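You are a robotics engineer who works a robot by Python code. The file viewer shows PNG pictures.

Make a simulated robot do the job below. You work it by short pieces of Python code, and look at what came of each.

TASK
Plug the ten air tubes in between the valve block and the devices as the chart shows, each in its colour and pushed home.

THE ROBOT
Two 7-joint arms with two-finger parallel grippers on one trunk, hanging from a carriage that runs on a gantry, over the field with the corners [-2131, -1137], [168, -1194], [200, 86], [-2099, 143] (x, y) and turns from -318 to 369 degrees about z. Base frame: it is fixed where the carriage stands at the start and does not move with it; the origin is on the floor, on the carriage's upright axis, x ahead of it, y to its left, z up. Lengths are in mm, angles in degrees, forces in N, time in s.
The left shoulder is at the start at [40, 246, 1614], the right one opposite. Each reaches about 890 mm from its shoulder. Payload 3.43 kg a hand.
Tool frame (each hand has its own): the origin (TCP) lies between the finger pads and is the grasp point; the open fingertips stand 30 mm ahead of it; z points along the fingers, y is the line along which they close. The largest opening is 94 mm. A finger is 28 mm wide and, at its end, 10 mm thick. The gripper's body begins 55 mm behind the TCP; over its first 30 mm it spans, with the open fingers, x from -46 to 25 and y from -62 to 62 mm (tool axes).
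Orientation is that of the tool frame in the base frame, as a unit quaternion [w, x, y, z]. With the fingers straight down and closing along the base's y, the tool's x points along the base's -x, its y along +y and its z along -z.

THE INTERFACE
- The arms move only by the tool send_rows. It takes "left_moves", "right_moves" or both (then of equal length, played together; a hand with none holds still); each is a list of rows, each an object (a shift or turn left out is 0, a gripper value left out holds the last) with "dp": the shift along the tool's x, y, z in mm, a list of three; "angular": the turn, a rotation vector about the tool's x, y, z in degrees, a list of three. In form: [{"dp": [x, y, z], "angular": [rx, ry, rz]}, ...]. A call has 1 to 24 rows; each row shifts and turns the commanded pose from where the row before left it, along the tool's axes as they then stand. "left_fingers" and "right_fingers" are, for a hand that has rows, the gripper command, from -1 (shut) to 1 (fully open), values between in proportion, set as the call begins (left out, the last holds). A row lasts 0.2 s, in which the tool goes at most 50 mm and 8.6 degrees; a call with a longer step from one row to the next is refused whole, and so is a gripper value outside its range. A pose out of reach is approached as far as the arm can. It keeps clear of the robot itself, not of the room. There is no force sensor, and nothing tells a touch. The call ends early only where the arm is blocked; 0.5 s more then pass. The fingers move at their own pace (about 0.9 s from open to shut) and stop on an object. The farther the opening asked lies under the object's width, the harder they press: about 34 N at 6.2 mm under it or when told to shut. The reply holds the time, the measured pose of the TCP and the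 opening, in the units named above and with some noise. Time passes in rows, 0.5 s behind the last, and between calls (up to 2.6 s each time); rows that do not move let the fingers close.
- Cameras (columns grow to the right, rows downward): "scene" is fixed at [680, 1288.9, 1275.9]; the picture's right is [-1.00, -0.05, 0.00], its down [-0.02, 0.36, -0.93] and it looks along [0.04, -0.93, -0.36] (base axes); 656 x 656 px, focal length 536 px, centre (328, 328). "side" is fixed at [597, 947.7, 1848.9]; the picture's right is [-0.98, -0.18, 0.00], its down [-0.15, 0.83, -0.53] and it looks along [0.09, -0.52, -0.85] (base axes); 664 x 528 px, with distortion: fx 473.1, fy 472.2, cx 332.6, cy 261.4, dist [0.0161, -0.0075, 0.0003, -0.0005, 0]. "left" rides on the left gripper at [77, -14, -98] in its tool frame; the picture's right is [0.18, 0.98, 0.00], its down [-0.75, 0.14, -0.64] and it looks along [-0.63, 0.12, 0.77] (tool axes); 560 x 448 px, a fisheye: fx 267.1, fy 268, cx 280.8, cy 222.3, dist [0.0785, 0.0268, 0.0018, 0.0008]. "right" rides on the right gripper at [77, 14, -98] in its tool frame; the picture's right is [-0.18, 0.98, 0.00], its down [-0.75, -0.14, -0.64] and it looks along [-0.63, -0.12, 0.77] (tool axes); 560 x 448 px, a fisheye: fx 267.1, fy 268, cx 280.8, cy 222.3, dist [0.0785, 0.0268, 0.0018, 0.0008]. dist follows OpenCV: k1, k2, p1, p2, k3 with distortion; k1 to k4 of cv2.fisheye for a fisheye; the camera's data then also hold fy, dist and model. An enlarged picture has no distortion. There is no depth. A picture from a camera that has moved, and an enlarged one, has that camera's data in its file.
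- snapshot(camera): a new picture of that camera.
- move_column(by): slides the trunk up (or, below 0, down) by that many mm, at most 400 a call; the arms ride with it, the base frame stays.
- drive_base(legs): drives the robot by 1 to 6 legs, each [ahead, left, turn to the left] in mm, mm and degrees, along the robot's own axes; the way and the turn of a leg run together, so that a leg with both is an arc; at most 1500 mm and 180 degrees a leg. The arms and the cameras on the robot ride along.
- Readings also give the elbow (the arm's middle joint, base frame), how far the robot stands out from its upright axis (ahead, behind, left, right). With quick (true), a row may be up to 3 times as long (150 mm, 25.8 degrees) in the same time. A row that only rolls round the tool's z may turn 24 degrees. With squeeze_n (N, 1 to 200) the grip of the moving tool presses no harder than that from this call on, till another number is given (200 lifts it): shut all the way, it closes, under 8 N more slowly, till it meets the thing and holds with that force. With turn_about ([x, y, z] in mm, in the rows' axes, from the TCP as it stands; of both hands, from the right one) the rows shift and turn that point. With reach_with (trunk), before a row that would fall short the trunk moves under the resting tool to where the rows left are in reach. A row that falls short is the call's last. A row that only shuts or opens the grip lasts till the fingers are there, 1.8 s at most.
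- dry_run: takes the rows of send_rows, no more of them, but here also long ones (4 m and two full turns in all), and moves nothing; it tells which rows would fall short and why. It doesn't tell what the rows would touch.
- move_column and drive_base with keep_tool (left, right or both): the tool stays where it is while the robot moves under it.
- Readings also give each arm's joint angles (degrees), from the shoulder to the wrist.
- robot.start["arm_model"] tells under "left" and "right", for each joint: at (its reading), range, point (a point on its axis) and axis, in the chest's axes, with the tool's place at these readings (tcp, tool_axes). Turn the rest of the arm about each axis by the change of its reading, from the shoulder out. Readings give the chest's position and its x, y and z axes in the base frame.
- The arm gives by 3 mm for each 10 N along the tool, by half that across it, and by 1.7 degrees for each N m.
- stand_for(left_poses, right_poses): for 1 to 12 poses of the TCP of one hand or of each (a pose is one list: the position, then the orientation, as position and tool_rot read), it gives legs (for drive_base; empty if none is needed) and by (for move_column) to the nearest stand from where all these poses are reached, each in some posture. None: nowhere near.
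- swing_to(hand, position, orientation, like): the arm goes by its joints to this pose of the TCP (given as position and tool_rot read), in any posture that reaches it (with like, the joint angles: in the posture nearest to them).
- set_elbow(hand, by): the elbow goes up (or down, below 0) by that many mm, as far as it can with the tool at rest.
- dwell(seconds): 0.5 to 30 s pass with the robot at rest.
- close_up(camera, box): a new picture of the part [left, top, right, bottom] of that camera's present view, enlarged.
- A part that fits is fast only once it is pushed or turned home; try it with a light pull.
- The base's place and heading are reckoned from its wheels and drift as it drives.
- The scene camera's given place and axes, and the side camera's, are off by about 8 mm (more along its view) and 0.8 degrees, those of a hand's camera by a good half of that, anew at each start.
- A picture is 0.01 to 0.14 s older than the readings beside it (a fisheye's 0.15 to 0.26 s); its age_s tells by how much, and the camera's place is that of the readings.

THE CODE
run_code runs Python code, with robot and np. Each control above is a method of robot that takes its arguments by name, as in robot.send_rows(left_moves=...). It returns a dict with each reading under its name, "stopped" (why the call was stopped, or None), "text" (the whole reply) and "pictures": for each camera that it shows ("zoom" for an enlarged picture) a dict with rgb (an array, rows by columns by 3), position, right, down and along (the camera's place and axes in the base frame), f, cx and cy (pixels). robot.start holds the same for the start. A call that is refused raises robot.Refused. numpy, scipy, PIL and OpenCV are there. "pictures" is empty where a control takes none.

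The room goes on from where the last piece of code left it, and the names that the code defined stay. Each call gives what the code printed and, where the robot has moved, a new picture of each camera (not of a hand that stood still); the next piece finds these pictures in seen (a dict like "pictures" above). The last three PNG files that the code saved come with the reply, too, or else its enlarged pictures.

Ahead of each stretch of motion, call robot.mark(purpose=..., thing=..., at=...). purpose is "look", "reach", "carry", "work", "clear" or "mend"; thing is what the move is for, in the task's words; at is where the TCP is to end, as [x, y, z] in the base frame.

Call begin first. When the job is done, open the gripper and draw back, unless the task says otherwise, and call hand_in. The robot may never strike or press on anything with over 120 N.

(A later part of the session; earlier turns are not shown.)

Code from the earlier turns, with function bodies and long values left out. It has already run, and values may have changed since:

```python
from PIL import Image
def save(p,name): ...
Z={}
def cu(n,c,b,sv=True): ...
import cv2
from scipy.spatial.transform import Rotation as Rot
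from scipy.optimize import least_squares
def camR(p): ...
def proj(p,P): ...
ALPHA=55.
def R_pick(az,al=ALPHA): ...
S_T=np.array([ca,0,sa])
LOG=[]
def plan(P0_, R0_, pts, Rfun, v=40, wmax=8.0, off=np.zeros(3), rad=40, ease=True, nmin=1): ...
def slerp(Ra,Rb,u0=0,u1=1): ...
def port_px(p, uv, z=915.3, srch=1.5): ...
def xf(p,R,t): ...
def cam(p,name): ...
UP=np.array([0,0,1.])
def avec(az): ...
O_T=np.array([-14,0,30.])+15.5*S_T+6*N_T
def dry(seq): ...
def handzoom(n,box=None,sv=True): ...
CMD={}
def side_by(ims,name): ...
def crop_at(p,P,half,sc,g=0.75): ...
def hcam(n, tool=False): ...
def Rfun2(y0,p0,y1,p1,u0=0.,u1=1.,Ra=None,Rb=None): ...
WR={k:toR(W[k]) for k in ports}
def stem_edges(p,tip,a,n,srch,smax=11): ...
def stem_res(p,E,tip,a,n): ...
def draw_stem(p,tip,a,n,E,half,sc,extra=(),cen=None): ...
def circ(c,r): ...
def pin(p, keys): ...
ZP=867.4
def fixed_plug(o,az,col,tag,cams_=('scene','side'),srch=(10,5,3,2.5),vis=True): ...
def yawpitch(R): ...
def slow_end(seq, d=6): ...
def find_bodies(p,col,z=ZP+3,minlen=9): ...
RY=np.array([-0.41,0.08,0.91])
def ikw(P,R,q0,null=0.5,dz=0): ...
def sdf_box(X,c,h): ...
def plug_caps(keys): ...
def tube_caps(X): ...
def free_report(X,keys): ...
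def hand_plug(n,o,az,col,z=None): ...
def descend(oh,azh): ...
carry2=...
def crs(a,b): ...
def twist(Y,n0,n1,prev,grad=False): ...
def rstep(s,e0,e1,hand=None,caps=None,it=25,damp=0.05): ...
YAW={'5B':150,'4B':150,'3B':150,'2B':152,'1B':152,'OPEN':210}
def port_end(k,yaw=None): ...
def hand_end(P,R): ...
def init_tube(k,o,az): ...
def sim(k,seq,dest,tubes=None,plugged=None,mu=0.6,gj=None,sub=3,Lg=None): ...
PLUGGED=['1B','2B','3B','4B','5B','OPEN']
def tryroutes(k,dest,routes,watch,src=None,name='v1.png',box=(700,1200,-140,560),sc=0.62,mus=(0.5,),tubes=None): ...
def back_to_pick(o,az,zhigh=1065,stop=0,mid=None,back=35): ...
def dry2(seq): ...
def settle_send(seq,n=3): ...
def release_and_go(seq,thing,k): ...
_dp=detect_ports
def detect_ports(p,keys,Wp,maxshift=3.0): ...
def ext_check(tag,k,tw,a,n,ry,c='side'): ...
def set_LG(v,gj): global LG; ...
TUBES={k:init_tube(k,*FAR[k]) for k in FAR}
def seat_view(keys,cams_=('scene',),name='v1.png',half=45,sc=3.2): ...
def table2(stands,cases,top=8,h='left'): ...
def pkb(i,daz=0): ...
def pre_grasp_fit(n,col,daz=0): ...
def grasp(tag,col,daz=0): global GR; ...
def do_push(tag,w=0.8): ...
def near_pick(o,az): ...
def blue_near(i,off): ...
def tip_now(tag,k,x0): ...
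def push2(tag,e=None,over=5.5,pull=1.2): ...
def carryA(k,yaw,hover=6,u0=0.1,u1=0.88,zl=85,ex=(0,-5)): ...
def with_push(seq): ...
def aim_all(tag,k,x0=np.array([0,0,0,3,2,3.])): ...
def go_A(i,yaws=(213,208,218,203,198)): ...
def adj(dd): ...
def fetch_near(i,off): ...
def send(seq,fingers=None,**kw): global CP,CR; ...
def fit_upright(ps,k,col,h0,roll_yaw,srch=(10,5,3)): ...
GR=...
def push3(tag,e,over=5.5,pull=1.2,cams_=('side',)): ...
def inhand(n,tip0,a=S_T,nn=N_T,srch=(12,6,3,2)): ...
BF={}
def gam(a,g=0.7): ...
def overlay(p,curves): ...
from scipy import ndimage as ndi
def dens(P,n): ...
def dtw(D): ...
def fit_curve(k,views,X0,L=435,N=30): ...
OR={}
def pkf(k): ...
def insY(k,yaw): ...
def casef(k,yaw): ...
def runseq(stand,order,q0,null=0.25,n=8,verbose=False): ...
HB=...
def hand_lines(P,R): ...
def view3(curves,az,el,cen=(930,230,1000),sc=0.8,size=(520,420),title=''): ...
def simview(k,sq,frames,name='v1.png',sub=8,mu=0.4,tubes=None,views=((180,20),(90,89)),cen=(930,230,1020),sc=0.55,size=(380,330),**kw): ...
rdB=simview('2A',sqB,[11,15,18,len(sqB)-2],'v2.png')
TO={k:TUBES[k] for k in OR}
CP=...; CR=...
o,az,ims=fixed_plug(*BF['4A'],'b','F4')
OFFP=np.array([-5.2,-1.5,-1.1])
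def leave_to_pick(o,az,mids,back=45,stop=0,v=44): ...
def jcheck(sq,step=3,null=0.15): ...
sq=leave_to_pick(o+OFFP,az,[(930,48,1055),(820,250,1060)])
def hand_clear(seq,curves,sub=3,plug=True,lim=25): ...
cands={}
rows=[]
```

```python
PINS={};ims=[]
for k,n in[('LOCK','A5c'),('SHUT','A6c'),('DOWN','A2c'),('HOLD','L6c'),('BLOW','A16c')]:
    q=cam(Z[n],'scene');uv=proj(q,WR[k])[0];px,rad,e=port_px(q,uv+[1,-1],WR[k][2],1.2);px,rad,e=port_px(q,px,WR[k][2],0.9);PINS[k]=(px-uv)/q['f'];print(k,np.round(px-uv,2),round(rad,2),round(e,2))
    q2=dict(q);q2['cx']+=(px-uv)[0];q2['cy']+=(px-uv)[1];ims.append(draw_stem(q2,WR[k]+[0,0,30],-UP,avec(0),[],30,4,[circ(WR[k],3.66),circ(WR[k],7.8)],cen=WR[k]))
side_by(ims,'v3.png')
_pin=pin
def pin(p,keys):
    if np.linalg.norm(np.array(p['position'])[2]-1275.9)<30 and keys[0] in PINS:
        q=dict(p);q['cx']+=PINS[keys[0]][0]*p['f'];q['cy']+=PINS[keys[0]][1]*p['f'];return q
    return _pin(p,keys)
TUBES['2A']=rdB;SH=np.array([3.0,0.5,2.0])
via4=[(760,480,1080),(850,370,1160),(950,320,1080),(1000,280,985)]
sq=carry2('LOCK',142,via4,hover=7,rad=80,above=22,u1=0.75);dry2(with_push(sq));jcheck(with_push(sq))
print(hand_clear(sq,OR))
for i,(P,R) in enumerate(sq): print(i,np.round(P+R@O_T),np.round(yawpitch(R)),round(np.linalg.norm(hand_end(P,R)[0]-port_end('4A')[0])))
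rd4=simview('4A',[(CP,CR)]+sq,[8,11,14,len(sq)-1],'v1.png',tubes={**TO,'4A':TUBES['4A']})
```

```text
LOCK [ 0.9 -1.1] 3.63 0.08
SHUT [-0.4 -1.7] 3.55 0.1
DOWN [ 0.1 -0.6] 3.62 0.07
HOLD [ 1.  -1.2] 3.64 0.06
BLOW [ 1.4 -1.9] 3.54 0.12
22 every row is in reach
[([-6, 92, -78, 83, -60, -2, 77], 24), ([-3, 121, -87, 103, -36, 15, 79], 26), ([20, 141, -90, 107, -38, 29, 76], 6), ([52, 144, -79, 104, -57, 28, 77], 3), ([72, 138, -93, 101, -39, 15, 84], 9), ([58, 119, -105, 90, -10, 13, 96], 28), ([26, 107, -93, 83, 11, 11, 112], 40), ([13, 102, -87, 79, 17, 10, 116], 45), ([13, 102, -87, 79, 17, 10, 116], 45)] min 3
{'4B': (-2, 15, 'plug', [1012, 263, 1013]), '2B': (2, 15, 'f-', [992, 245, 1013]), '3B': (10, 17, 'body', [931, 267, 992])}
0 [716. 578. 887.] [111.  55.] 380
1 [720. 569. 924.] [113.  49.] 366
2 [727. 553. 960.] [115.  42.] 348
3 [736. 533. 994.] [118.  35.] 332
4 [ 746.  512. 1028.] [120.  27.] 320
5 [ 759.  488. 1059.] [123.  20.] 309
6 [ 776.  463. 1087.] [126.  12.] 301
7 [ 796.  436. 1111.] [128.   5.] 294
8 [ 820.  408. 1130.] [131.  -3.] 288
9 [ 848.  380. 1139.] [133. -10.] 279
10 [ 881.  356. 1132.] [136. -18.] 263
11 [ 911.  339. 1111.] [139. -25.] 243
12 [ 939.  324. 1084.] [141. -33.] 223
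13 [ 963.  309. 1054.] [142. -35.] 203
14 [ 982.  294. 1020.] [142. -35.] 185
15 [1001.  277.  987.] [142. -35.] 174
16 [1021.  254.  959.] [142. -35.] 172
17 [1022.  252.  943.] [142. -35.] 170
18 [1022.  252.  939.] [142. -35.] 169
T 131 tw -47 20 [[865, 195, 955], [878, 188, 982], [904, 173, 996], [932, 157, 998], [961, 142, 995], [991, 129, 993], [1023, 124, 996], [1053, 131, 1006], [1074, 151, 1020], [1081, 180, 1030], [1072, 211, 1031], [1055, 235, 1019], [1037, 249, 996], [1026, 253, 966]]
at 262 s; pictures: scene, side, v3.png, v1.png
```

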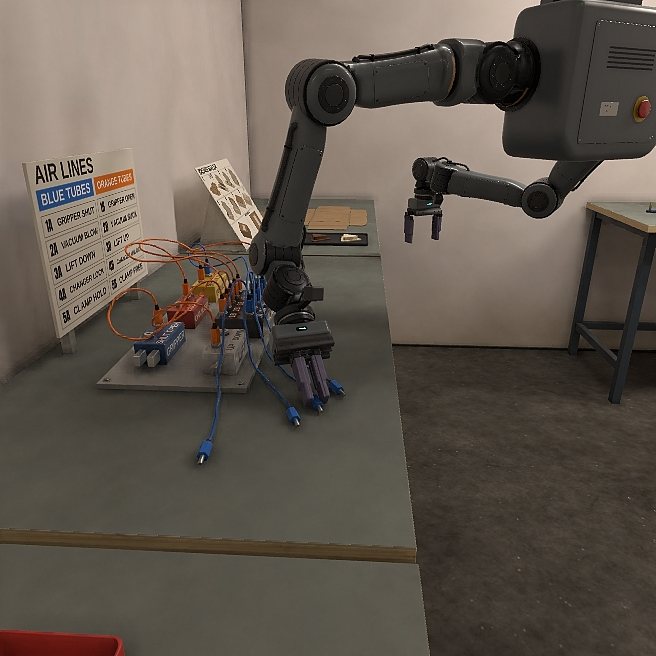

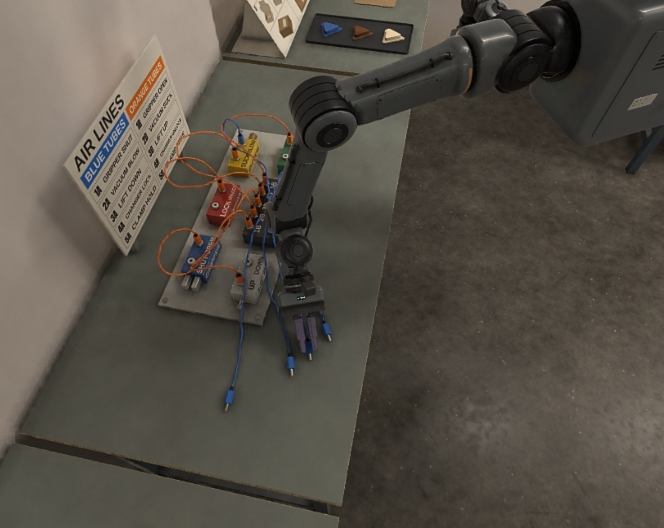

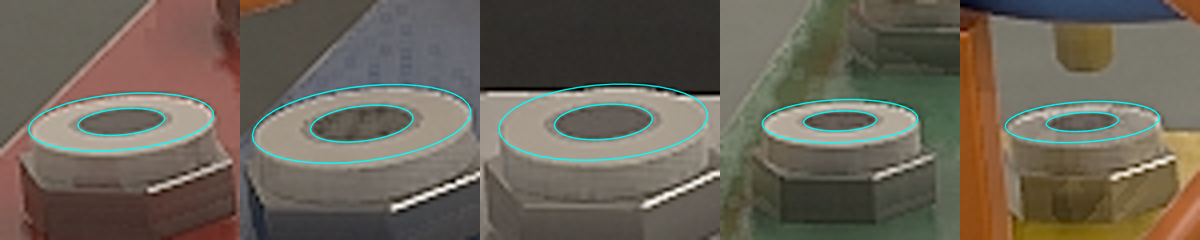

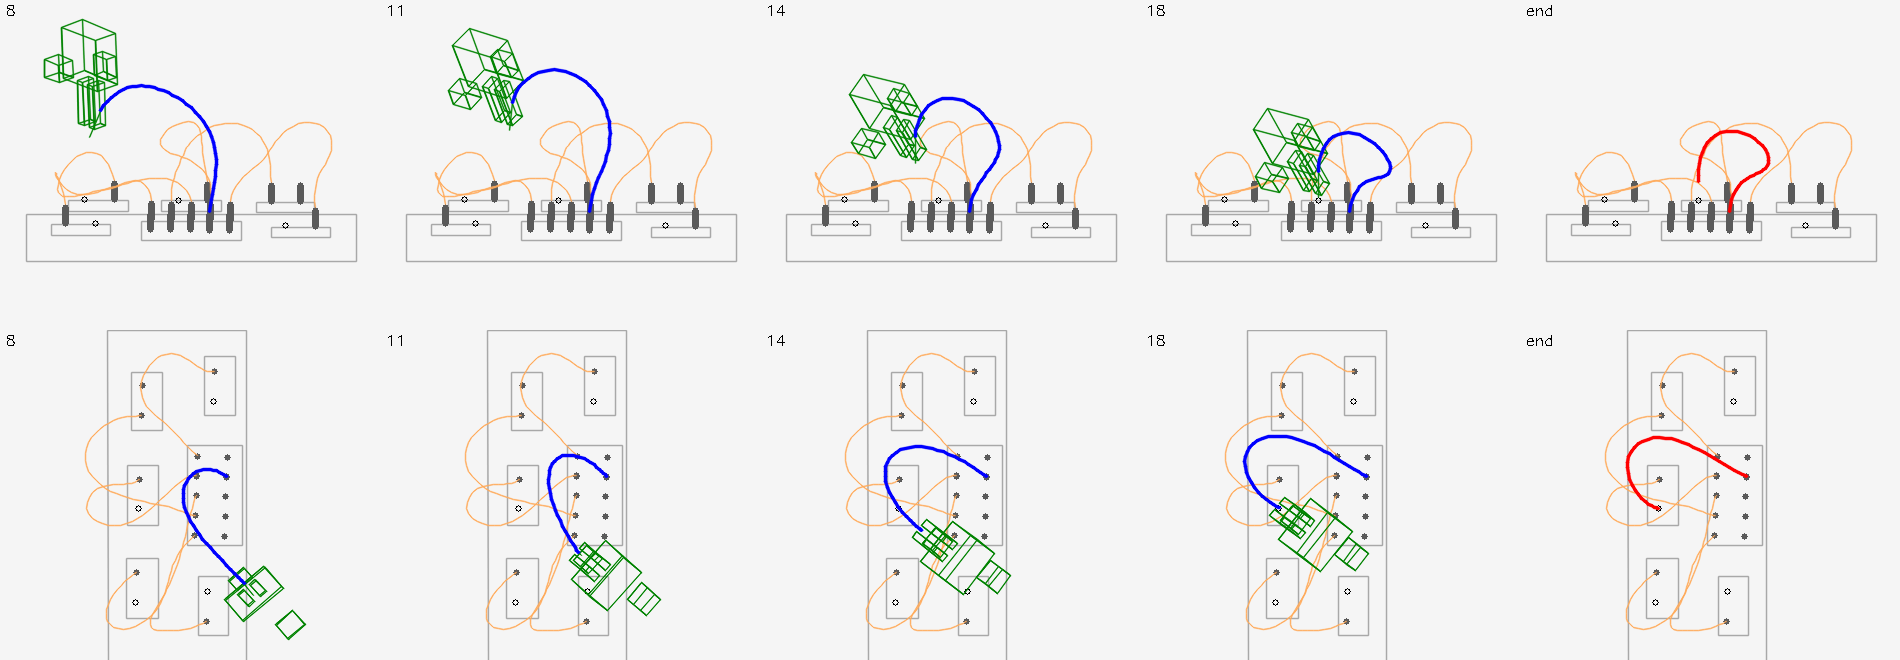

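```python
via4=[(765,480,1055),(860,375,1120),(950,328,1060),(995,290,975)]
sq=carry2('LOCK',142,via4,hover=7,rad=70,above=16,u1=0.75,v=38);ok=dry2(with_push(sq));m=jcheck(with_push(sq))
print(hand_clear(sq,OR));print([np.round(P+R@O_T).astype(int).tolist() for P,R in sq])
if ok and m>4:
    robot.mark(purpose='carry',thing='blue plug from 4A to CHANGER LOCK',at=sq[-1][0].tolist())
    r=settle_send(sq,3)
    cu('c3','side',[150,100,310,280],False);cu('c4','scene',[110,200,280,370],False);side_by([gam(Z['c3']['rgb']),gam(Z['c4']['rgb'])],'v2.png')
    aim_all('A17','LOCK',x0=np.array([0,0,0,3,0.5,2.]))
```

```text
23 every row is in reach
[([-6, 92, -78, 82, -60, -2, 77], 24), ([-5, 118, -86, 101, -37, 13, 80], 29), ([13, 135, -92, 106, -31, 27, 79], 12), ([45, 142, -86, 104, -48, 28, 78], 5), ([67, 138, -93, 101, -40, 19, 83], 9), ([58, 123, -106, 93, -10, 15, 95], 24), ([29, 107, -95, 83, 9, 12, 111], 40), ([16, 104, -89, 80, 16, 10, 115], 43), ([13, 102, -87, 79, 17, 10, 116], 45)] min 5
{'4B': (5, 16, 'plug', [1015, 265, 1012]), '2B': (5, 16, 'f-', [989, 246, 1012]), '3B': (10, 18, 'body', [931, 267, 992])}
[[716, 578, 884], [719, 572, 917], [726, 558, 947], [735, 539, 976], [746, 519, 1003], [758, 497, 1030], [774, 473, 1053], [794, 449, 1072], [815, 425, 1088], [839, 400, 1101], [867, 376, 1104], [896, 357, 1095], [923, 342, 1077], [948, 327, 1054], [967, 313, 1027], [984, 299, 999], [1001, 281, 973], [1019, 256, 955], [1022, 253, 943], [1022, 252, 939]]
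t 266.3 stopped None pos [1005.4, 267.0, 971.7] q [0.285, 0.312, 0.901, -0.098] w 14.4 J [64.3, 109.9, -112.9, 82.8, -7.7, 11.6, 97.2] chest [193.0, 80.1, 1352.3]
   err [0.8 1.2 0.7] [0.01, -0.11, -0.18]
stem in hand [8.76, -0.06, 50.75] moved [-0.68, -0.02] 0.27 22 score 14
locate [[], [], [], []] [0.0, 0.0, 0.0, -0.0, 0.0, 0.0] rms px nan
TCP shift [-0.  0.  0.] axis [0.008, 0.004, -1.0]
tip - port (hand) [-2.89, -0.45, 5.68]
scene: depth 0.57 res 0.26 17 tip - port (both) [-2.48, -0.71, 5.4]
no ports for pin
side depth -3.11 res 0.7 -> [-5.15, 1.0, 7.27]
at 266 s; pictures: scene, left, side, v2.png, v1.png
```

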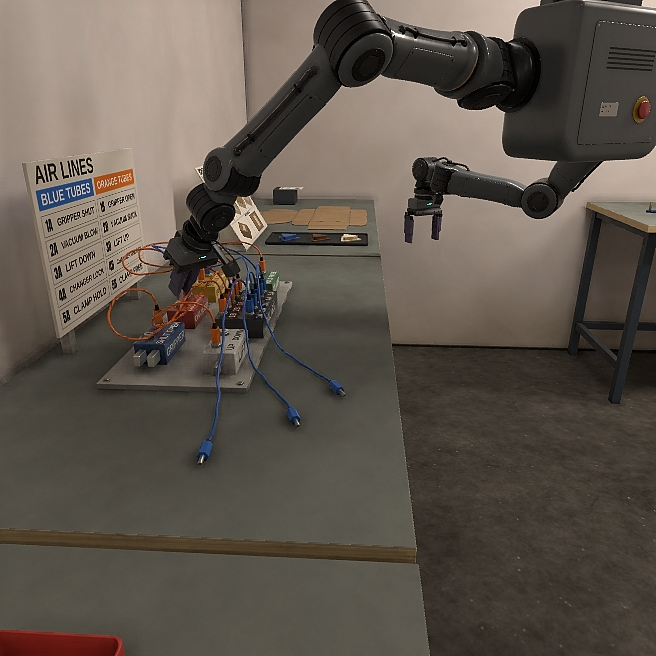

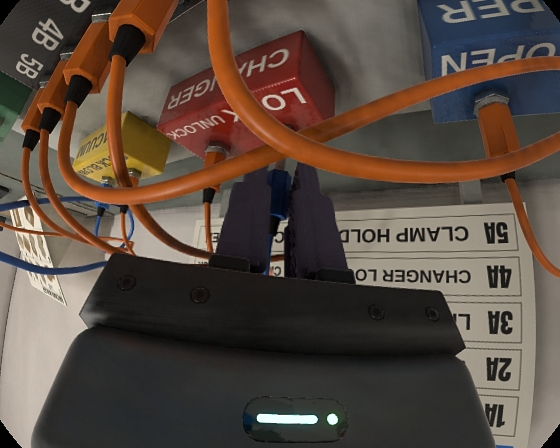

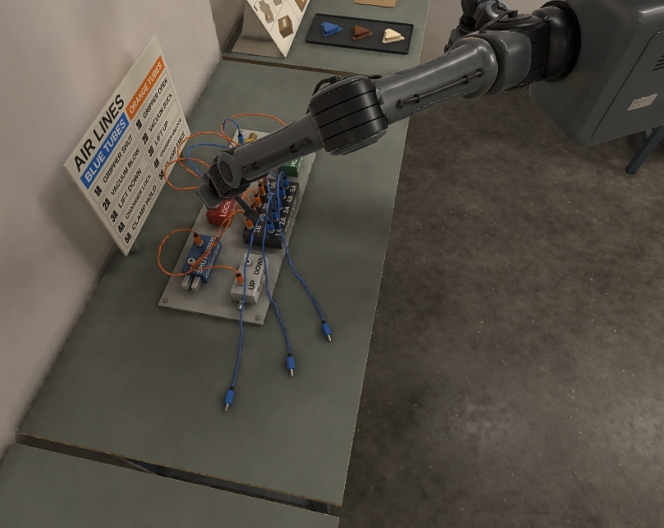

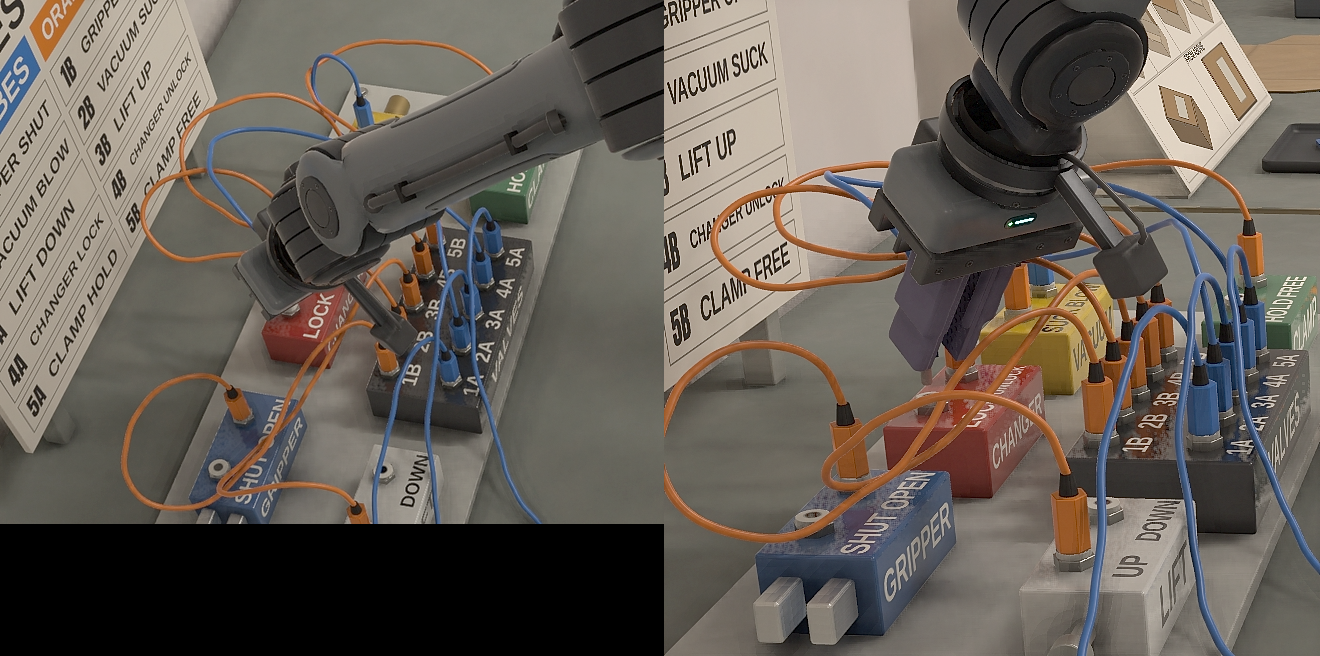

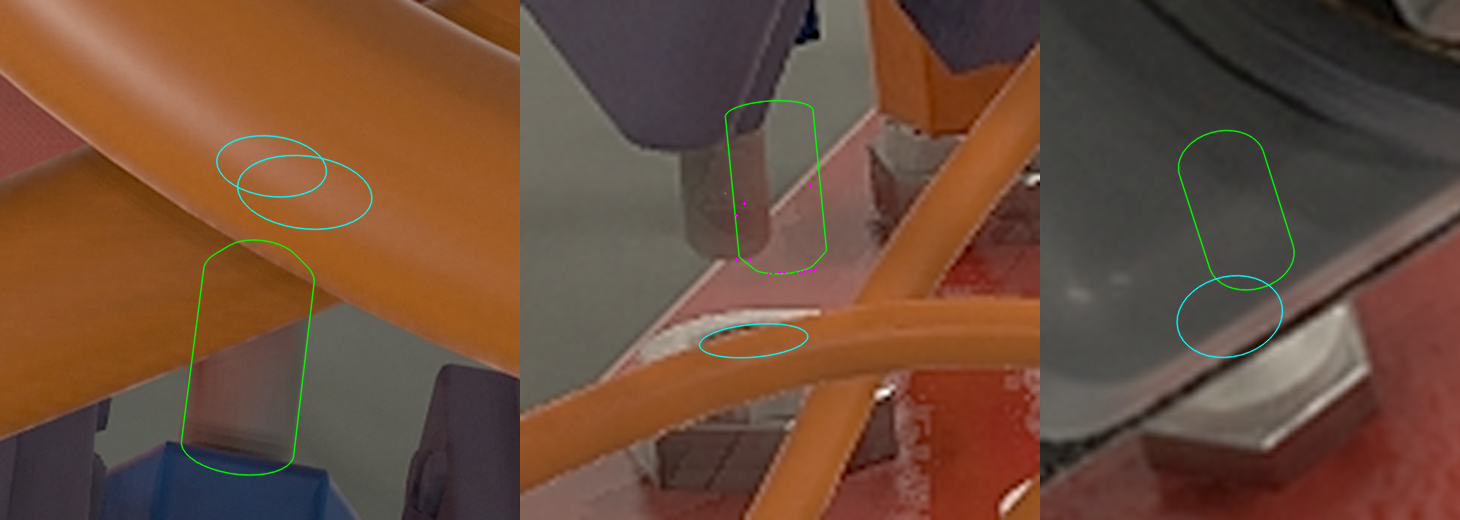

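```python
handzoom('R17a',[235,45,345,133],False);handzoom('R17b',[150,80,260,168],False);handzoom('R17c',[430,40,540,128],False)
def rect(p,c,z,half=(35,60),res=0.15):
    xs=np.arange(-half[0],half[0],res);ys=np.arange(-half[1],half[1],res);X,Y=np.meshgrid(c[0]+xs,c[1]+ys,indexing='ij');P=np.c_[X.ravel(),Y.ravel(),np.full(X.size,z)]
    uv=proj(p,P).reshape(*X.shape,2).astype(np.float32);im=cv2.remap(p['rgb'],uv[...,0],uv[...,1],cv2.INTER_CUBIC)
    return im
L=[]
for n,p in Z.items():
    if 'position' not in p: continue
    try:
        if n in CMD: q=hcam(n)
        elif abs(p['position'][2]-1848.9)<30: q=cam(p,'side')
        else: continue
        X=(WR['LOCK']-q['position'])@camR(q)
        if X[2]<50: continue
        uv=proj(q,WR['LOCK']+np.array([[0,0,0],[-25,15,-8.7],[-25,-15,-8.7]]));H,Wd=q['rgb'].shape[:2]
        if uv.min()>10 and uv[:,0].max()<Wd-10 and uv[:,1].max()<H-10:
            d=_dp(q,['LOCK'],WR,6)
            if d: L.append((round(q['f']/X[2],2),n,round(float((q['position'][2]-918)/np.linalg.norm(X)),2),n in CMD))
    except Exception as ex: pass
print(sorted(L,reverse=True)[:25])
side_by([Z['R17a']['rgb'],Z['R17b']['rgb'],Z['R17c']['rgb']],'v1.png')
```

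```text
[(np.float64(2.38), 'L6d', 0.75, False), (np.float64(2.38), 'A9side', 0.75, False), (np.float64(2.34), 'A9b', 0.41, True), (np.float64(2.09), 'S2b', 0.27, True), (np.float64(2.07), 'c', 0.75, False), (np.float64(1.7), 'S16e', 0.24, True), (np.float64(1.6), 't6', 0.75, False), (np.float64(1.48), 't9', 0.75, False), (np.float64(1.3), 't8', 0.75, False), (np.float64(1.15), 'tb1', 0.75, False), (np.float64(1.09), 'c1', 0.75, False), (np.float64(1.04), 't12', 0.75, False), (np.float64(1.04), 't11', 0.75, False), (np.float64(1.04), 't10', 0.75, False), (np.float64(0.94), 'plate_side', 0.75, False), (np.float64(0.8), 'oS', 0.75, False)]
at 266 s; pictures: v1.png
```

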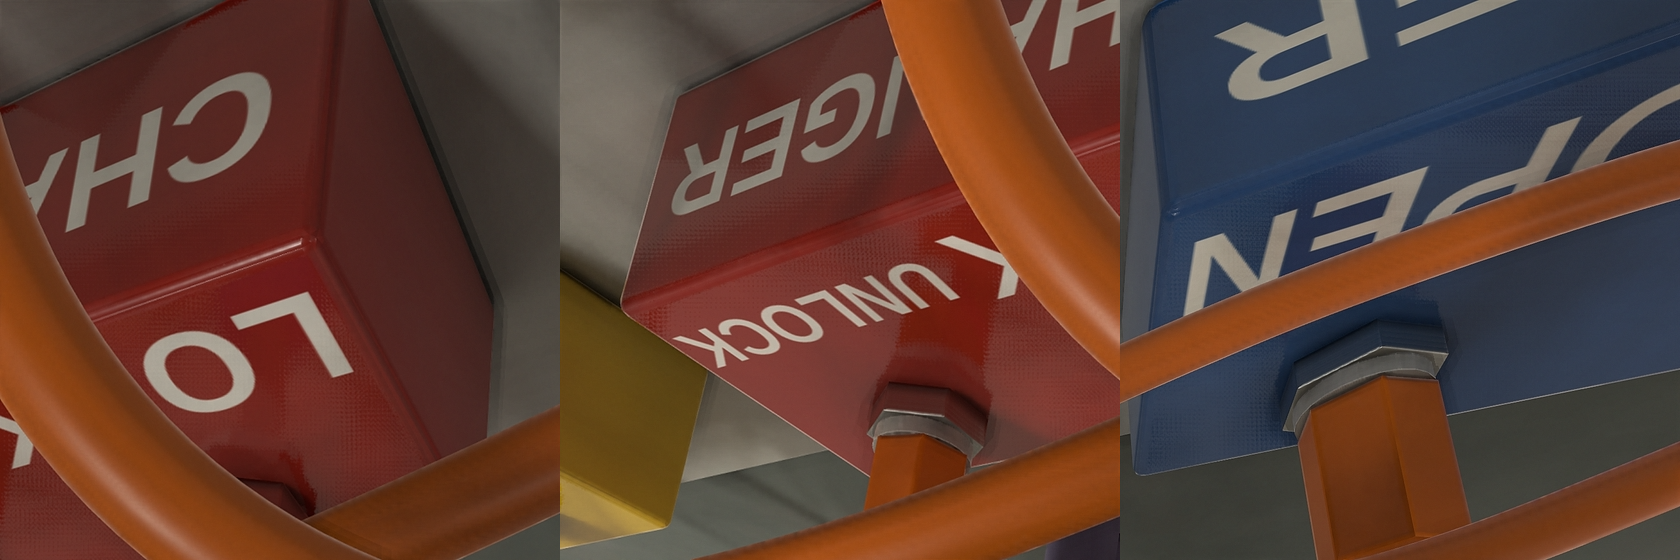

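```python
cC=np.array([1010,228,910.])
pref=_pin(cam(Z['L6d'],'side'),['LOCK']);pref2=_pin(cam(Z['A9side'],'side'),['LOCK'])
A=rect(pref,cC,910);A2=rect(pref2,cC,910)
x0=np.array([3,0.5,1.5]);Ha=[rect(xf(hcam(n),np.eye(3),x0),cC,910) for n in('R17a','R17b')]
Image.fromarray(np.vstack([np.hstack([A,A2]),np.hstack(Ha)])).save('v1.png')
```

```text
pin 1 [-0.12, 0.09] sd [0.0, 0.0]
pin 1 [0.0, 0.01] sd [0.0, 0.0]
at 266 s; pictures: v1.png
```

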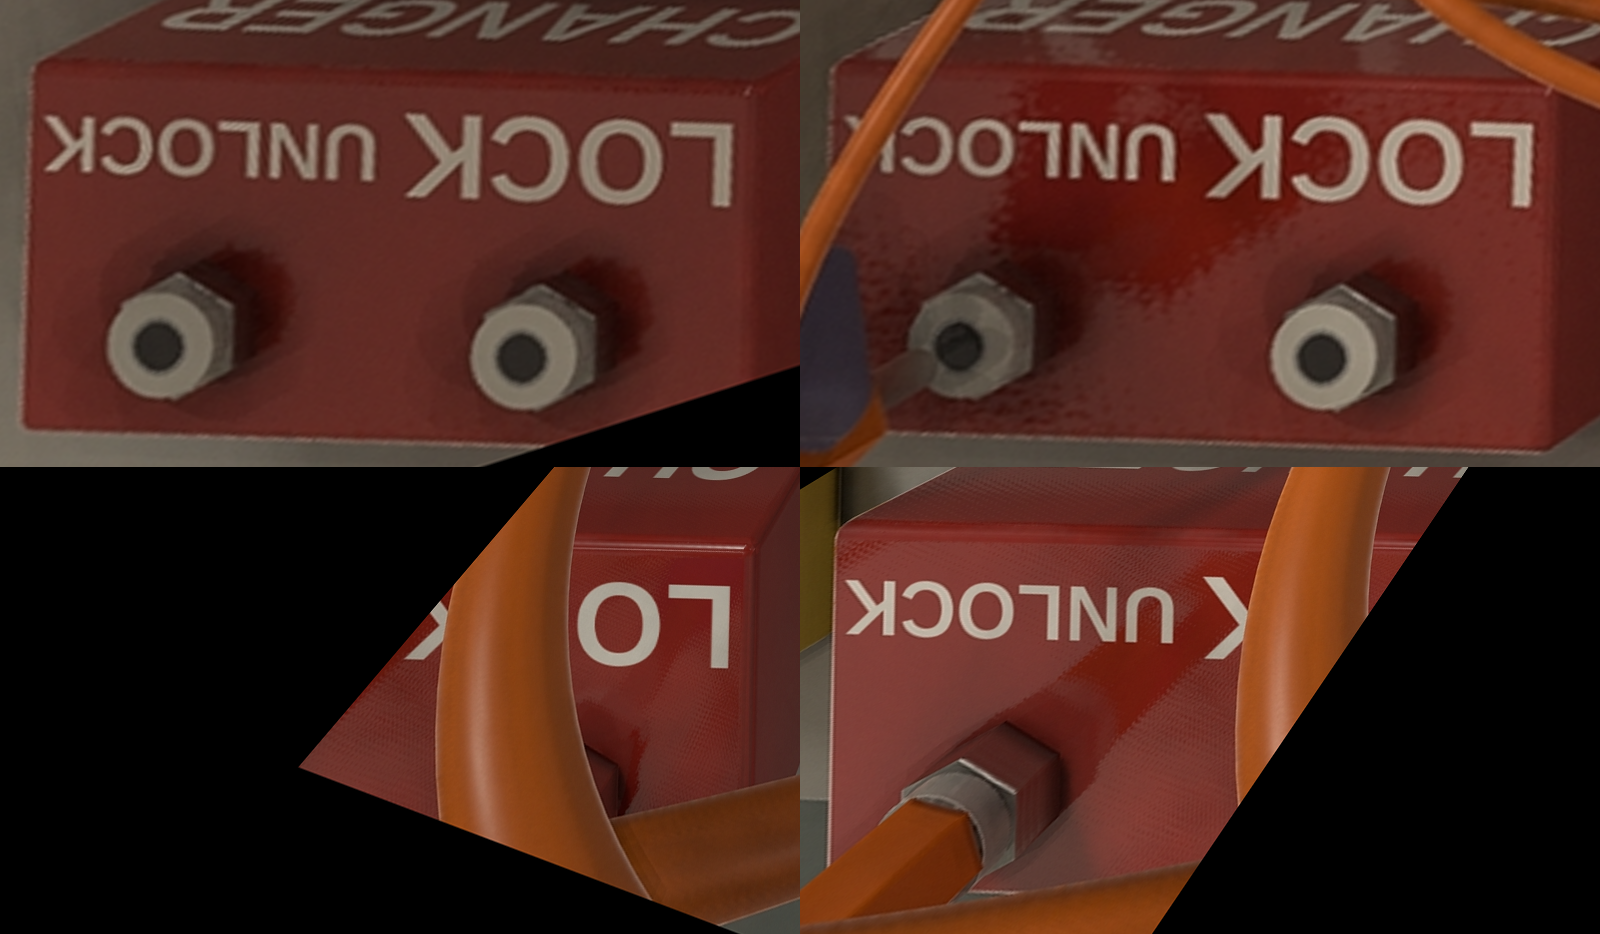

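```python
def letter_match(A,B,box,maxs=25):
    r0,r1,c0,c1=box;a=ndi.gaussian_filter(A[...,1].astype(float),1.2)[r0:r1,c0:c1];Bg=ndi.gaussian_filter(B[...,1].astype(float),2.2)
    m=cv2.matchTemplate(Bg[r0-maxs:r1+maxs,max(c0-maxs,0):c1+maxs].astype(np.float32),a.astype(np.float32),cv2.TM_CCOEFF_NORMED);i,j=np.unravel_index(m.argmax(),m.shape);s=np.array([i-maxs,j-min(maxs,c0)],float)
    rr,cc=np.mgrid[r0:r1,c0:c1];an=(a-a.mean())/a.std()
    def f(s): b=ndi.map_coordinates(Bg,[rr+s[0],cc+s[1]],order=1);return ((b-b.mean())/b.std()-an).ravel()
    return least_squares(f,s+0.1,x_scale=1,diff_step=None).x,m.max()
obs=[]
for n,B,box in[('R17a',Ha[0],(108,215,672,742)),('R17a',Ha[0],(108,215,585,668)),('R17b',Ha[1],(115,190,270,385)),('R17b',Ha[1],(112,188,155,268)),('R17b',Ha[1],(108,182,42,155))]:
    s,c=letter_match(A,B,box);ctr=np.array([(box[0]+box[1]-1)/2,(box[2]+box[3]-1)/2]);Pw=np.r_[cC[:2]-[35,60]+ctr*0.15,910];Ph_=np.r_[Pw[:2]+s*0.15,910]
    uv=proj(xf(hcam(n),np.eye(3),x0),Ph_)[0];obs.append((n,Pw,uv));print(n,np.round(s*0.15,2),round(float(c),2))
pcs=pin(cam(Z['A17c'],'scene'),['LOCK']);a_,n_=CR@GR['a'],CR@GR['n']
def scene_tip(pcs,t0,a_,n_,smax=7):
    d=t0-pcs['position'];d/=np.linalg.norm(d);u=np.cross(d,UP);u/=np.linalg.norm(u);v=np.cross(d,u);y=np.zeros(2)
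    for s in(5,3,2,2):
        E=stem_edges(pcs,t0+y[0]*u+y[1]*v,a_,n_,s,smax);so=least_squares(lambda y:stem_res(pcs,E,t0+y[0]*u+y[1]*v,a_,n_),y,loss='cauchy',f_scale=s/4);y=so.x
    t=t0+y[0]*u+y[1]*v;print('scene stem res',round(float(np.median(np.abs(so.fun))),2),len(E));return t,u,v,E
ts,u_,v_,E=scene_tip(pcs,WR['LOCK']+[0.9,0.3,6.9],a_,n_);print('scene tip',ts-WR['LOCK'])
c_=hcam('R17a')['position']
def solve(use_scene=True):
    def TT(x): R=Rot.from_rotvec(np.radians(x[:3])).as_matrix();return R,c_-R@c_+x[3:6]
    def tipw(x): R,t=TT(x);return R@(CP+CR@(GR['tip']+x[6]*RY))+t
    def f(x):
        r=[(proj(xf(hcam(n),*TT(x)),Pw)[0]-uv)/1.2 for n,Pw,uv in obs]+[x[:3]/0.25,(x[3:6]-x0)/[3,3,1.5],[x[6]/0.7]]
        if use_scene: r.append([(tipw(x)-ts)@u_/0.15,(tipw(x)-ts)@v_/0.25])
        return np.concatenate(r)
    so=least_squares(f,np.r_[0,0,0,x0,0]);print(np.round(so.x,2).tolist(),'rms',np.round(so.fun[:2*len(obs)],1).tolist(),'tip',np.round(tipw(so.x)-WR['LOCK'],2).tolist());return tipw(so.x),TT(so.x),so.x
solve(False);tw,T17,x17=solve(True)
side_by([draw_stem(xf(hcam('A17a'),*T17),tw,a_,n_,[],130,2,[circ(WR['LOCK'],3.66),circ(tw*[1,1,0]+[0,0,918.8],2.95)]),draw_stem(pcs,tw,a_,n_,E,52,5,[circ(WR['LOCK'],3.66)])],'v1.png')
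```

```text
R17a [-0.7 -0.3] 0.99
R17a [-0.7 -0.3] 0.99
R17b [-0.7 -0.1] 0.97
R17b [-0.6  0. ] 0.99
R17b [-0.5  0.2] 0.99
scene stem res 0.24 33
scene tip [0.8 0.3 6.7]
[0.01, -0.03, -0.09, 3.25, 1.3, 2.01, 0.0] rms [-0.1, 0.1, 0.1, -0.1, 0.4, 0.1, -0.0, -0.1, -0.4, -0.1] tip [0.27, 0.68, 7.74]
[-0.14, 0.12, -0.21, 4.05, 1.43, 1.6, 0.31] rms [0.3, 0.3, 0.3, 0.2, 0.1, 0.3, -0.3, 0.1, -0.6, 0.1] tip [0.92, 0.2, 7.06]
at 266 s; pictures: v1.png
```

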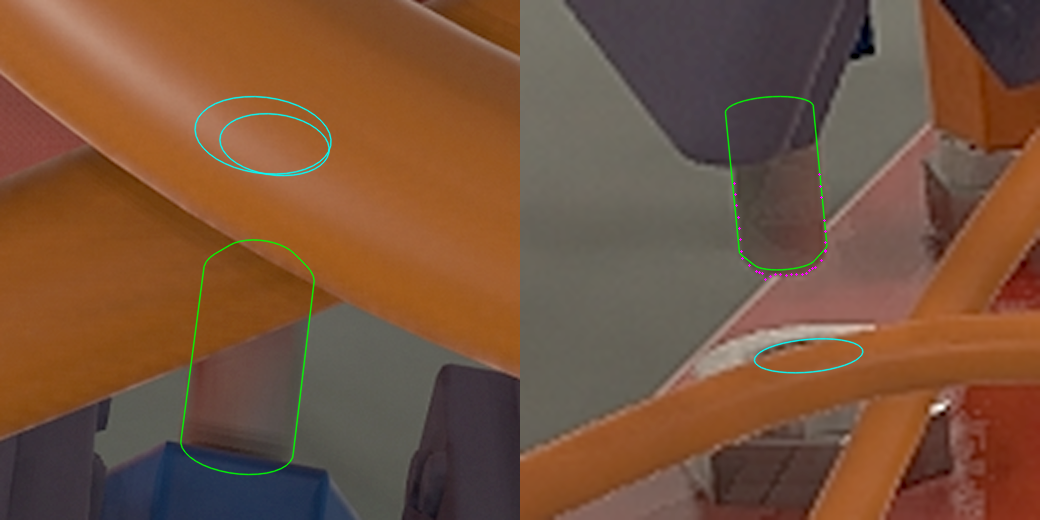

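```python
e=np.array([0.85,0.25,6.8]);P1=CP-[e[0],e[1],0];h=e[2];k='LOCK'
seq1=[(P1-[0,0,z],CR) for z in((h-2.5)*0.7,h-1.0,h+1.5,h+4.5,h+4.5,h+4.5)]
robot.mark(purpose='work',thing='push the plug home in LOCK',at=(P1-[0,0,h+16.3]).tolist())
r=send(seq1);handzoom('S17m',sv=False);seat_view(['LOCK'],('scene',),'v2.png',half=52,sc=5);side_by([Z['S17m']['rgb'],np.array(Image.open('v2.png'))],'v1.png')
```

```text
t 267.6 stopped None pos [1004.4, 265.0, 960.3] q [0.285, 0.311, 0.901, -0.098] w 14.4 J [64.7, 108.6, -115.3, 81.9, -5.5, 11.4, 97.9] chest [193.1, 80.1, 1352.3]
   err [ 0.7 -0.6  0.6] [-0.03, -0.1, -0.07]
at 268 s; pictures: scene, left, side, v2.png, v1.png
```

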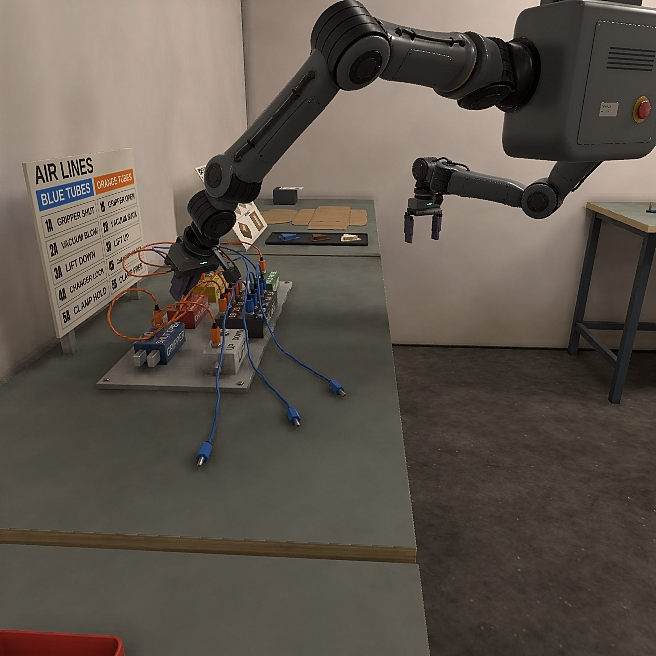

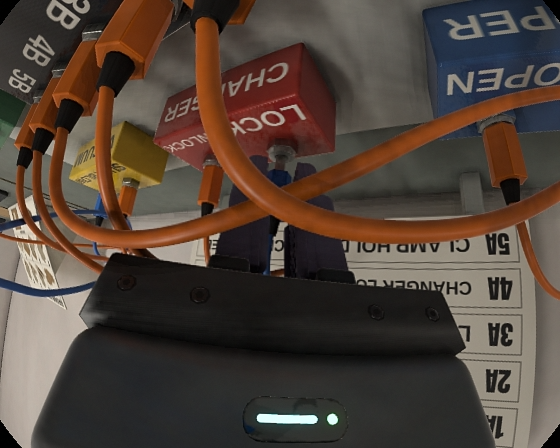

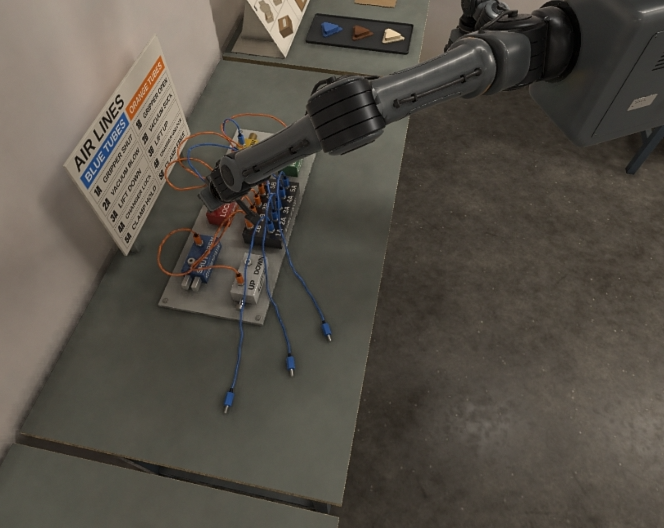

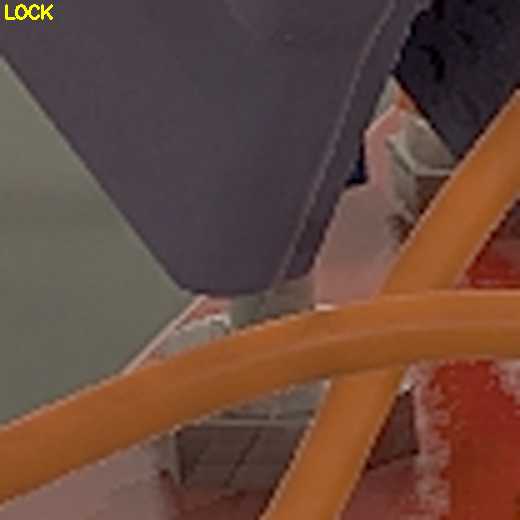

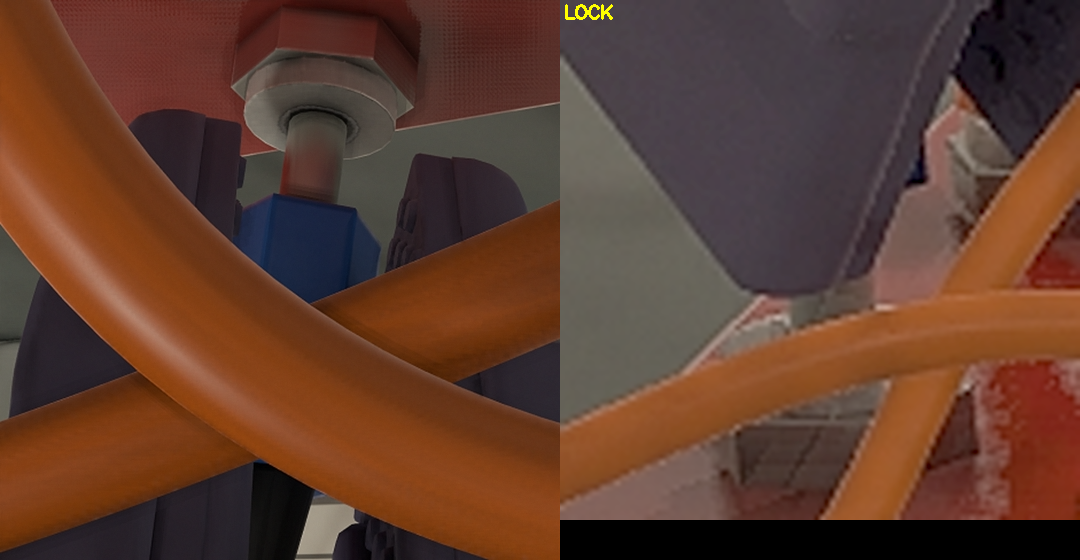

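```python
seq2=[(P1-[0,0,z],CR) for z in(h+9,h+14,h+18,h+16.3+5.5,h+16.3+5.5)]+[(P1-[0,0,h+16.3-1.2],CR)]*3
if dry(seq2):
    r=send(seq2);handzoom('S17a',sv=False);seat_view(['LOCK'],('scene',),'v2.png',half=52,sc=5);side_by([Z['S17a']['rgb'],np.array(Image.open('v2.png'))],'v2.png')
    YAW['LOCK']=yawpitch(CR)[0];PLUGGED.append('LOCK')
    cu('c3','side',[150,100,310,280],False);cu('c4','scene',[110,200,280,370],False);side_by([gam(Z['c3']['rgb']),gam(Z['c4']['rgb'])],'v1.png')
```

```text
8 every row is in reach
t 269.3 stopped None pos [1004.7, 265.8, 948.6] q [0.286, 0.311, 0.902, -0.095] w 14.4 J [65.0, 107.0, -117.8, 80.7, -3.3, 11.2, 98.9] chest [193.3, 80.1, 1352.1]
   err [ 1.   0.2 -0.5] [0.26, -0.27, 0.07]
at 269 s; pictures: scene, left, side, v2.png, v1.png
```

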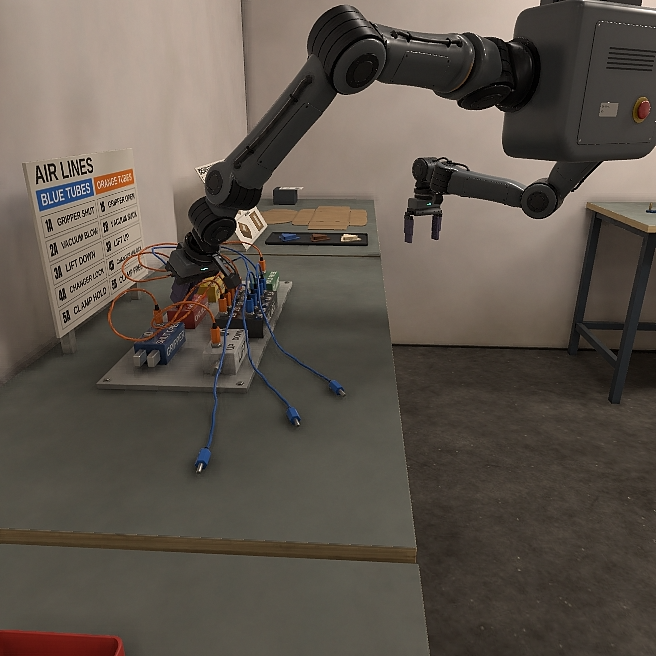

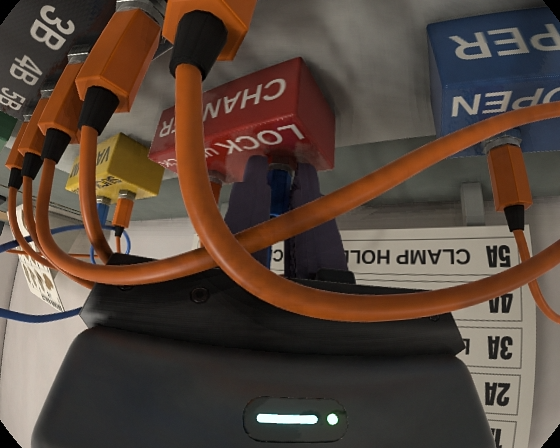

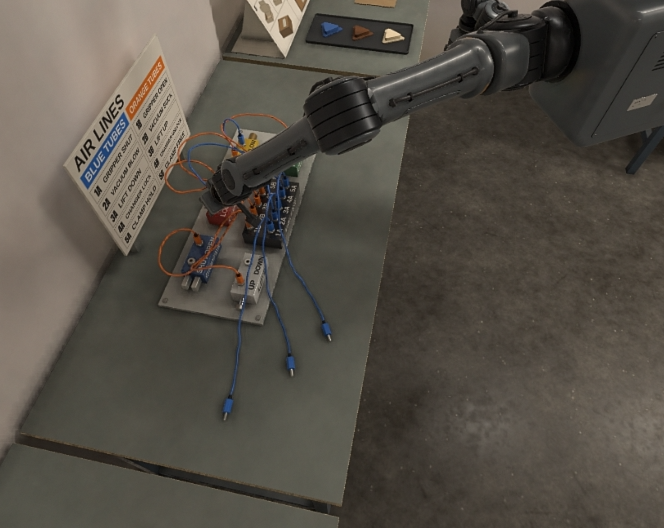

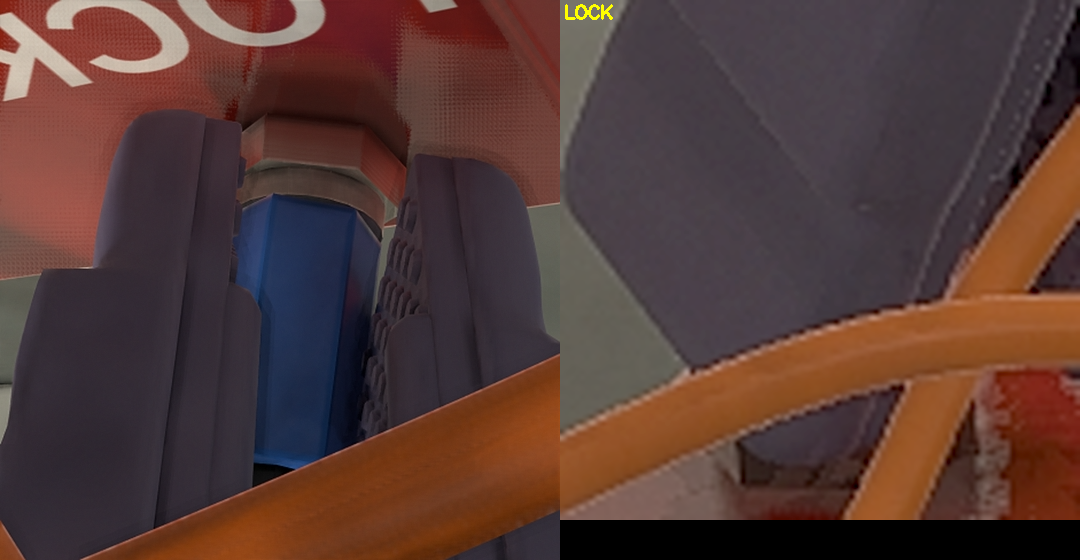

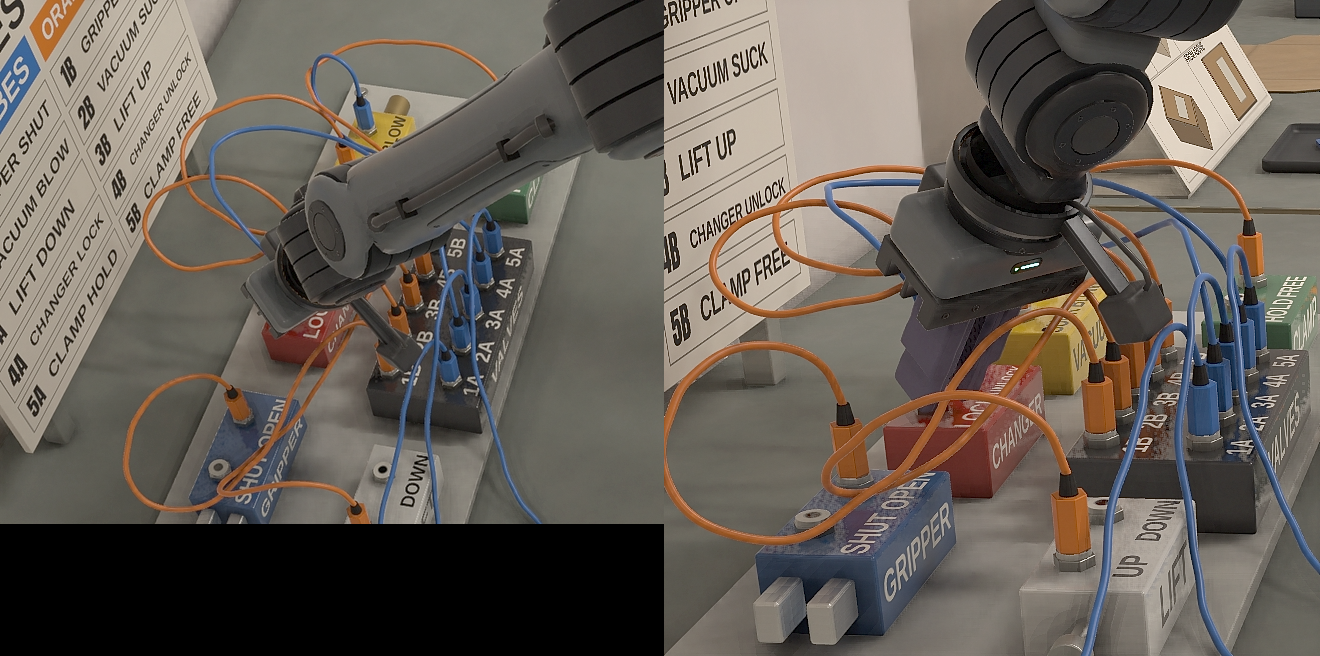

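```python
cu('fanS','side',[190,330,300,430],False);b=[b for b in find_bodies(cam(Z['fanS'],'side'),'b') if b[0][0]>820][0];print(b)
o,az,ims=fixed_plug(np.r_[b[0],ZP]+13.3*avec(b[1]),b[1],'b','F1');BF['1A']=(o,az)
sq=leave_to_pick(o+OFFP+[3,-5,0],az,[(965,305,1040),(895,520,1045)],back=60,stop=30);ok=dry2(sq);m=jcheck(sq)
print(hand_clear(sq[2:],OR,plug=False));print([np.round(P+R@O_T).astype(int).tolist() for P,R in sq])
R=R_pick(az);print(dry2(sq+[(o+OFFP-R@O_T,R)]))
if ok and m>4:
    r=release_and_go(sq,'free plug of the blue tube from 1A','LOCK')
    o,az,ims=fixed_plug(o,az,'b','F1',srch=(25,12,6,3,2.5));side_by(ims,'v2.png');handzoom('H1a',[215,140,325,250],False);save(Z['H1a'],'v1.png')
    cu('c1','side',[140,80,330,330],False);cu('c2','scene',[100,190,300,390],False);side_by([gam(Z['c1']['rgb']),gam(Z['c2']['rgb'])],'v3.png')
```

```text
(array([861.3, 721. ]), np.float64(96.01722266593329), array([4.4, 7.6]))
plug [861.24, 734.52, 867.12, 92.9] 0.48 [60, 44]
18 every row is in reach
[([41, 108, -104, 84, 6, 11, 106], 39), ([33, 126, -97, 95, 2, 21, 104], 21), ([29, 125, -93, 83, -23, 39, 81], 22), ([16, 118, -94, 72, -34, 39, 61], 29), ([-6, 105, -91, 64, -28, 29, 59], 42), ([-16, 85, -83, 47, -39, 7, 49], 45), ([-16, 80, -80, 40, -41, 7, 45], 38)] min 19
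{'3B': (24, 0, 'f-', [938, 295, 992])}
[[1012, 259, 935], [993, 275, 972], [977, 292, 1009], [962, 319, 1033], [949, 354, 1041], [937, 391, 1042], [925, 427, 1043], [913, 463, 1044], [902, 500, 1041], [893, 536, 1033], [886, 571, 1018], [880, 605, 1001], [875, 638, 983], [869, 672, 966], [863, 704, 946], [859, 728, 918], [859, 728, 901], [859, 728, 896]]
19 every row is in reach
True
t 270.3 stopped None pos [1003.9, 265.3, 949.1] q [0.286, 0.311, 0.901, -0.096] w 25.5 J [64.9, 107.3, -117.6, 81.0, -3.5, 11.0, 98.8] chest [192.9, 80.1, 1352.3]
   err [ 0.2 -0.3 -0. ] [0.14, -0.27, 0.0]
t 274.5 stopped None pos [858.6, 695.9, 918.0] q [-0.332, 0.613, 0.642, 0.319] w 25.5 J [-3.7, 80.7, -99.2, 43.3, -36.8, 9.1, 52.0] chest [193.0, 80.2, 1352.3]
   err [-2.1 -0.1 -0.7] [-0.16, -0.15, -0.33]
plug [861.96, 731.55, 865.54, 92.78] 0.24 [60, 36]
at 275 s; pictures: scene, left, side, v2.png, v1.png, v3.png
```

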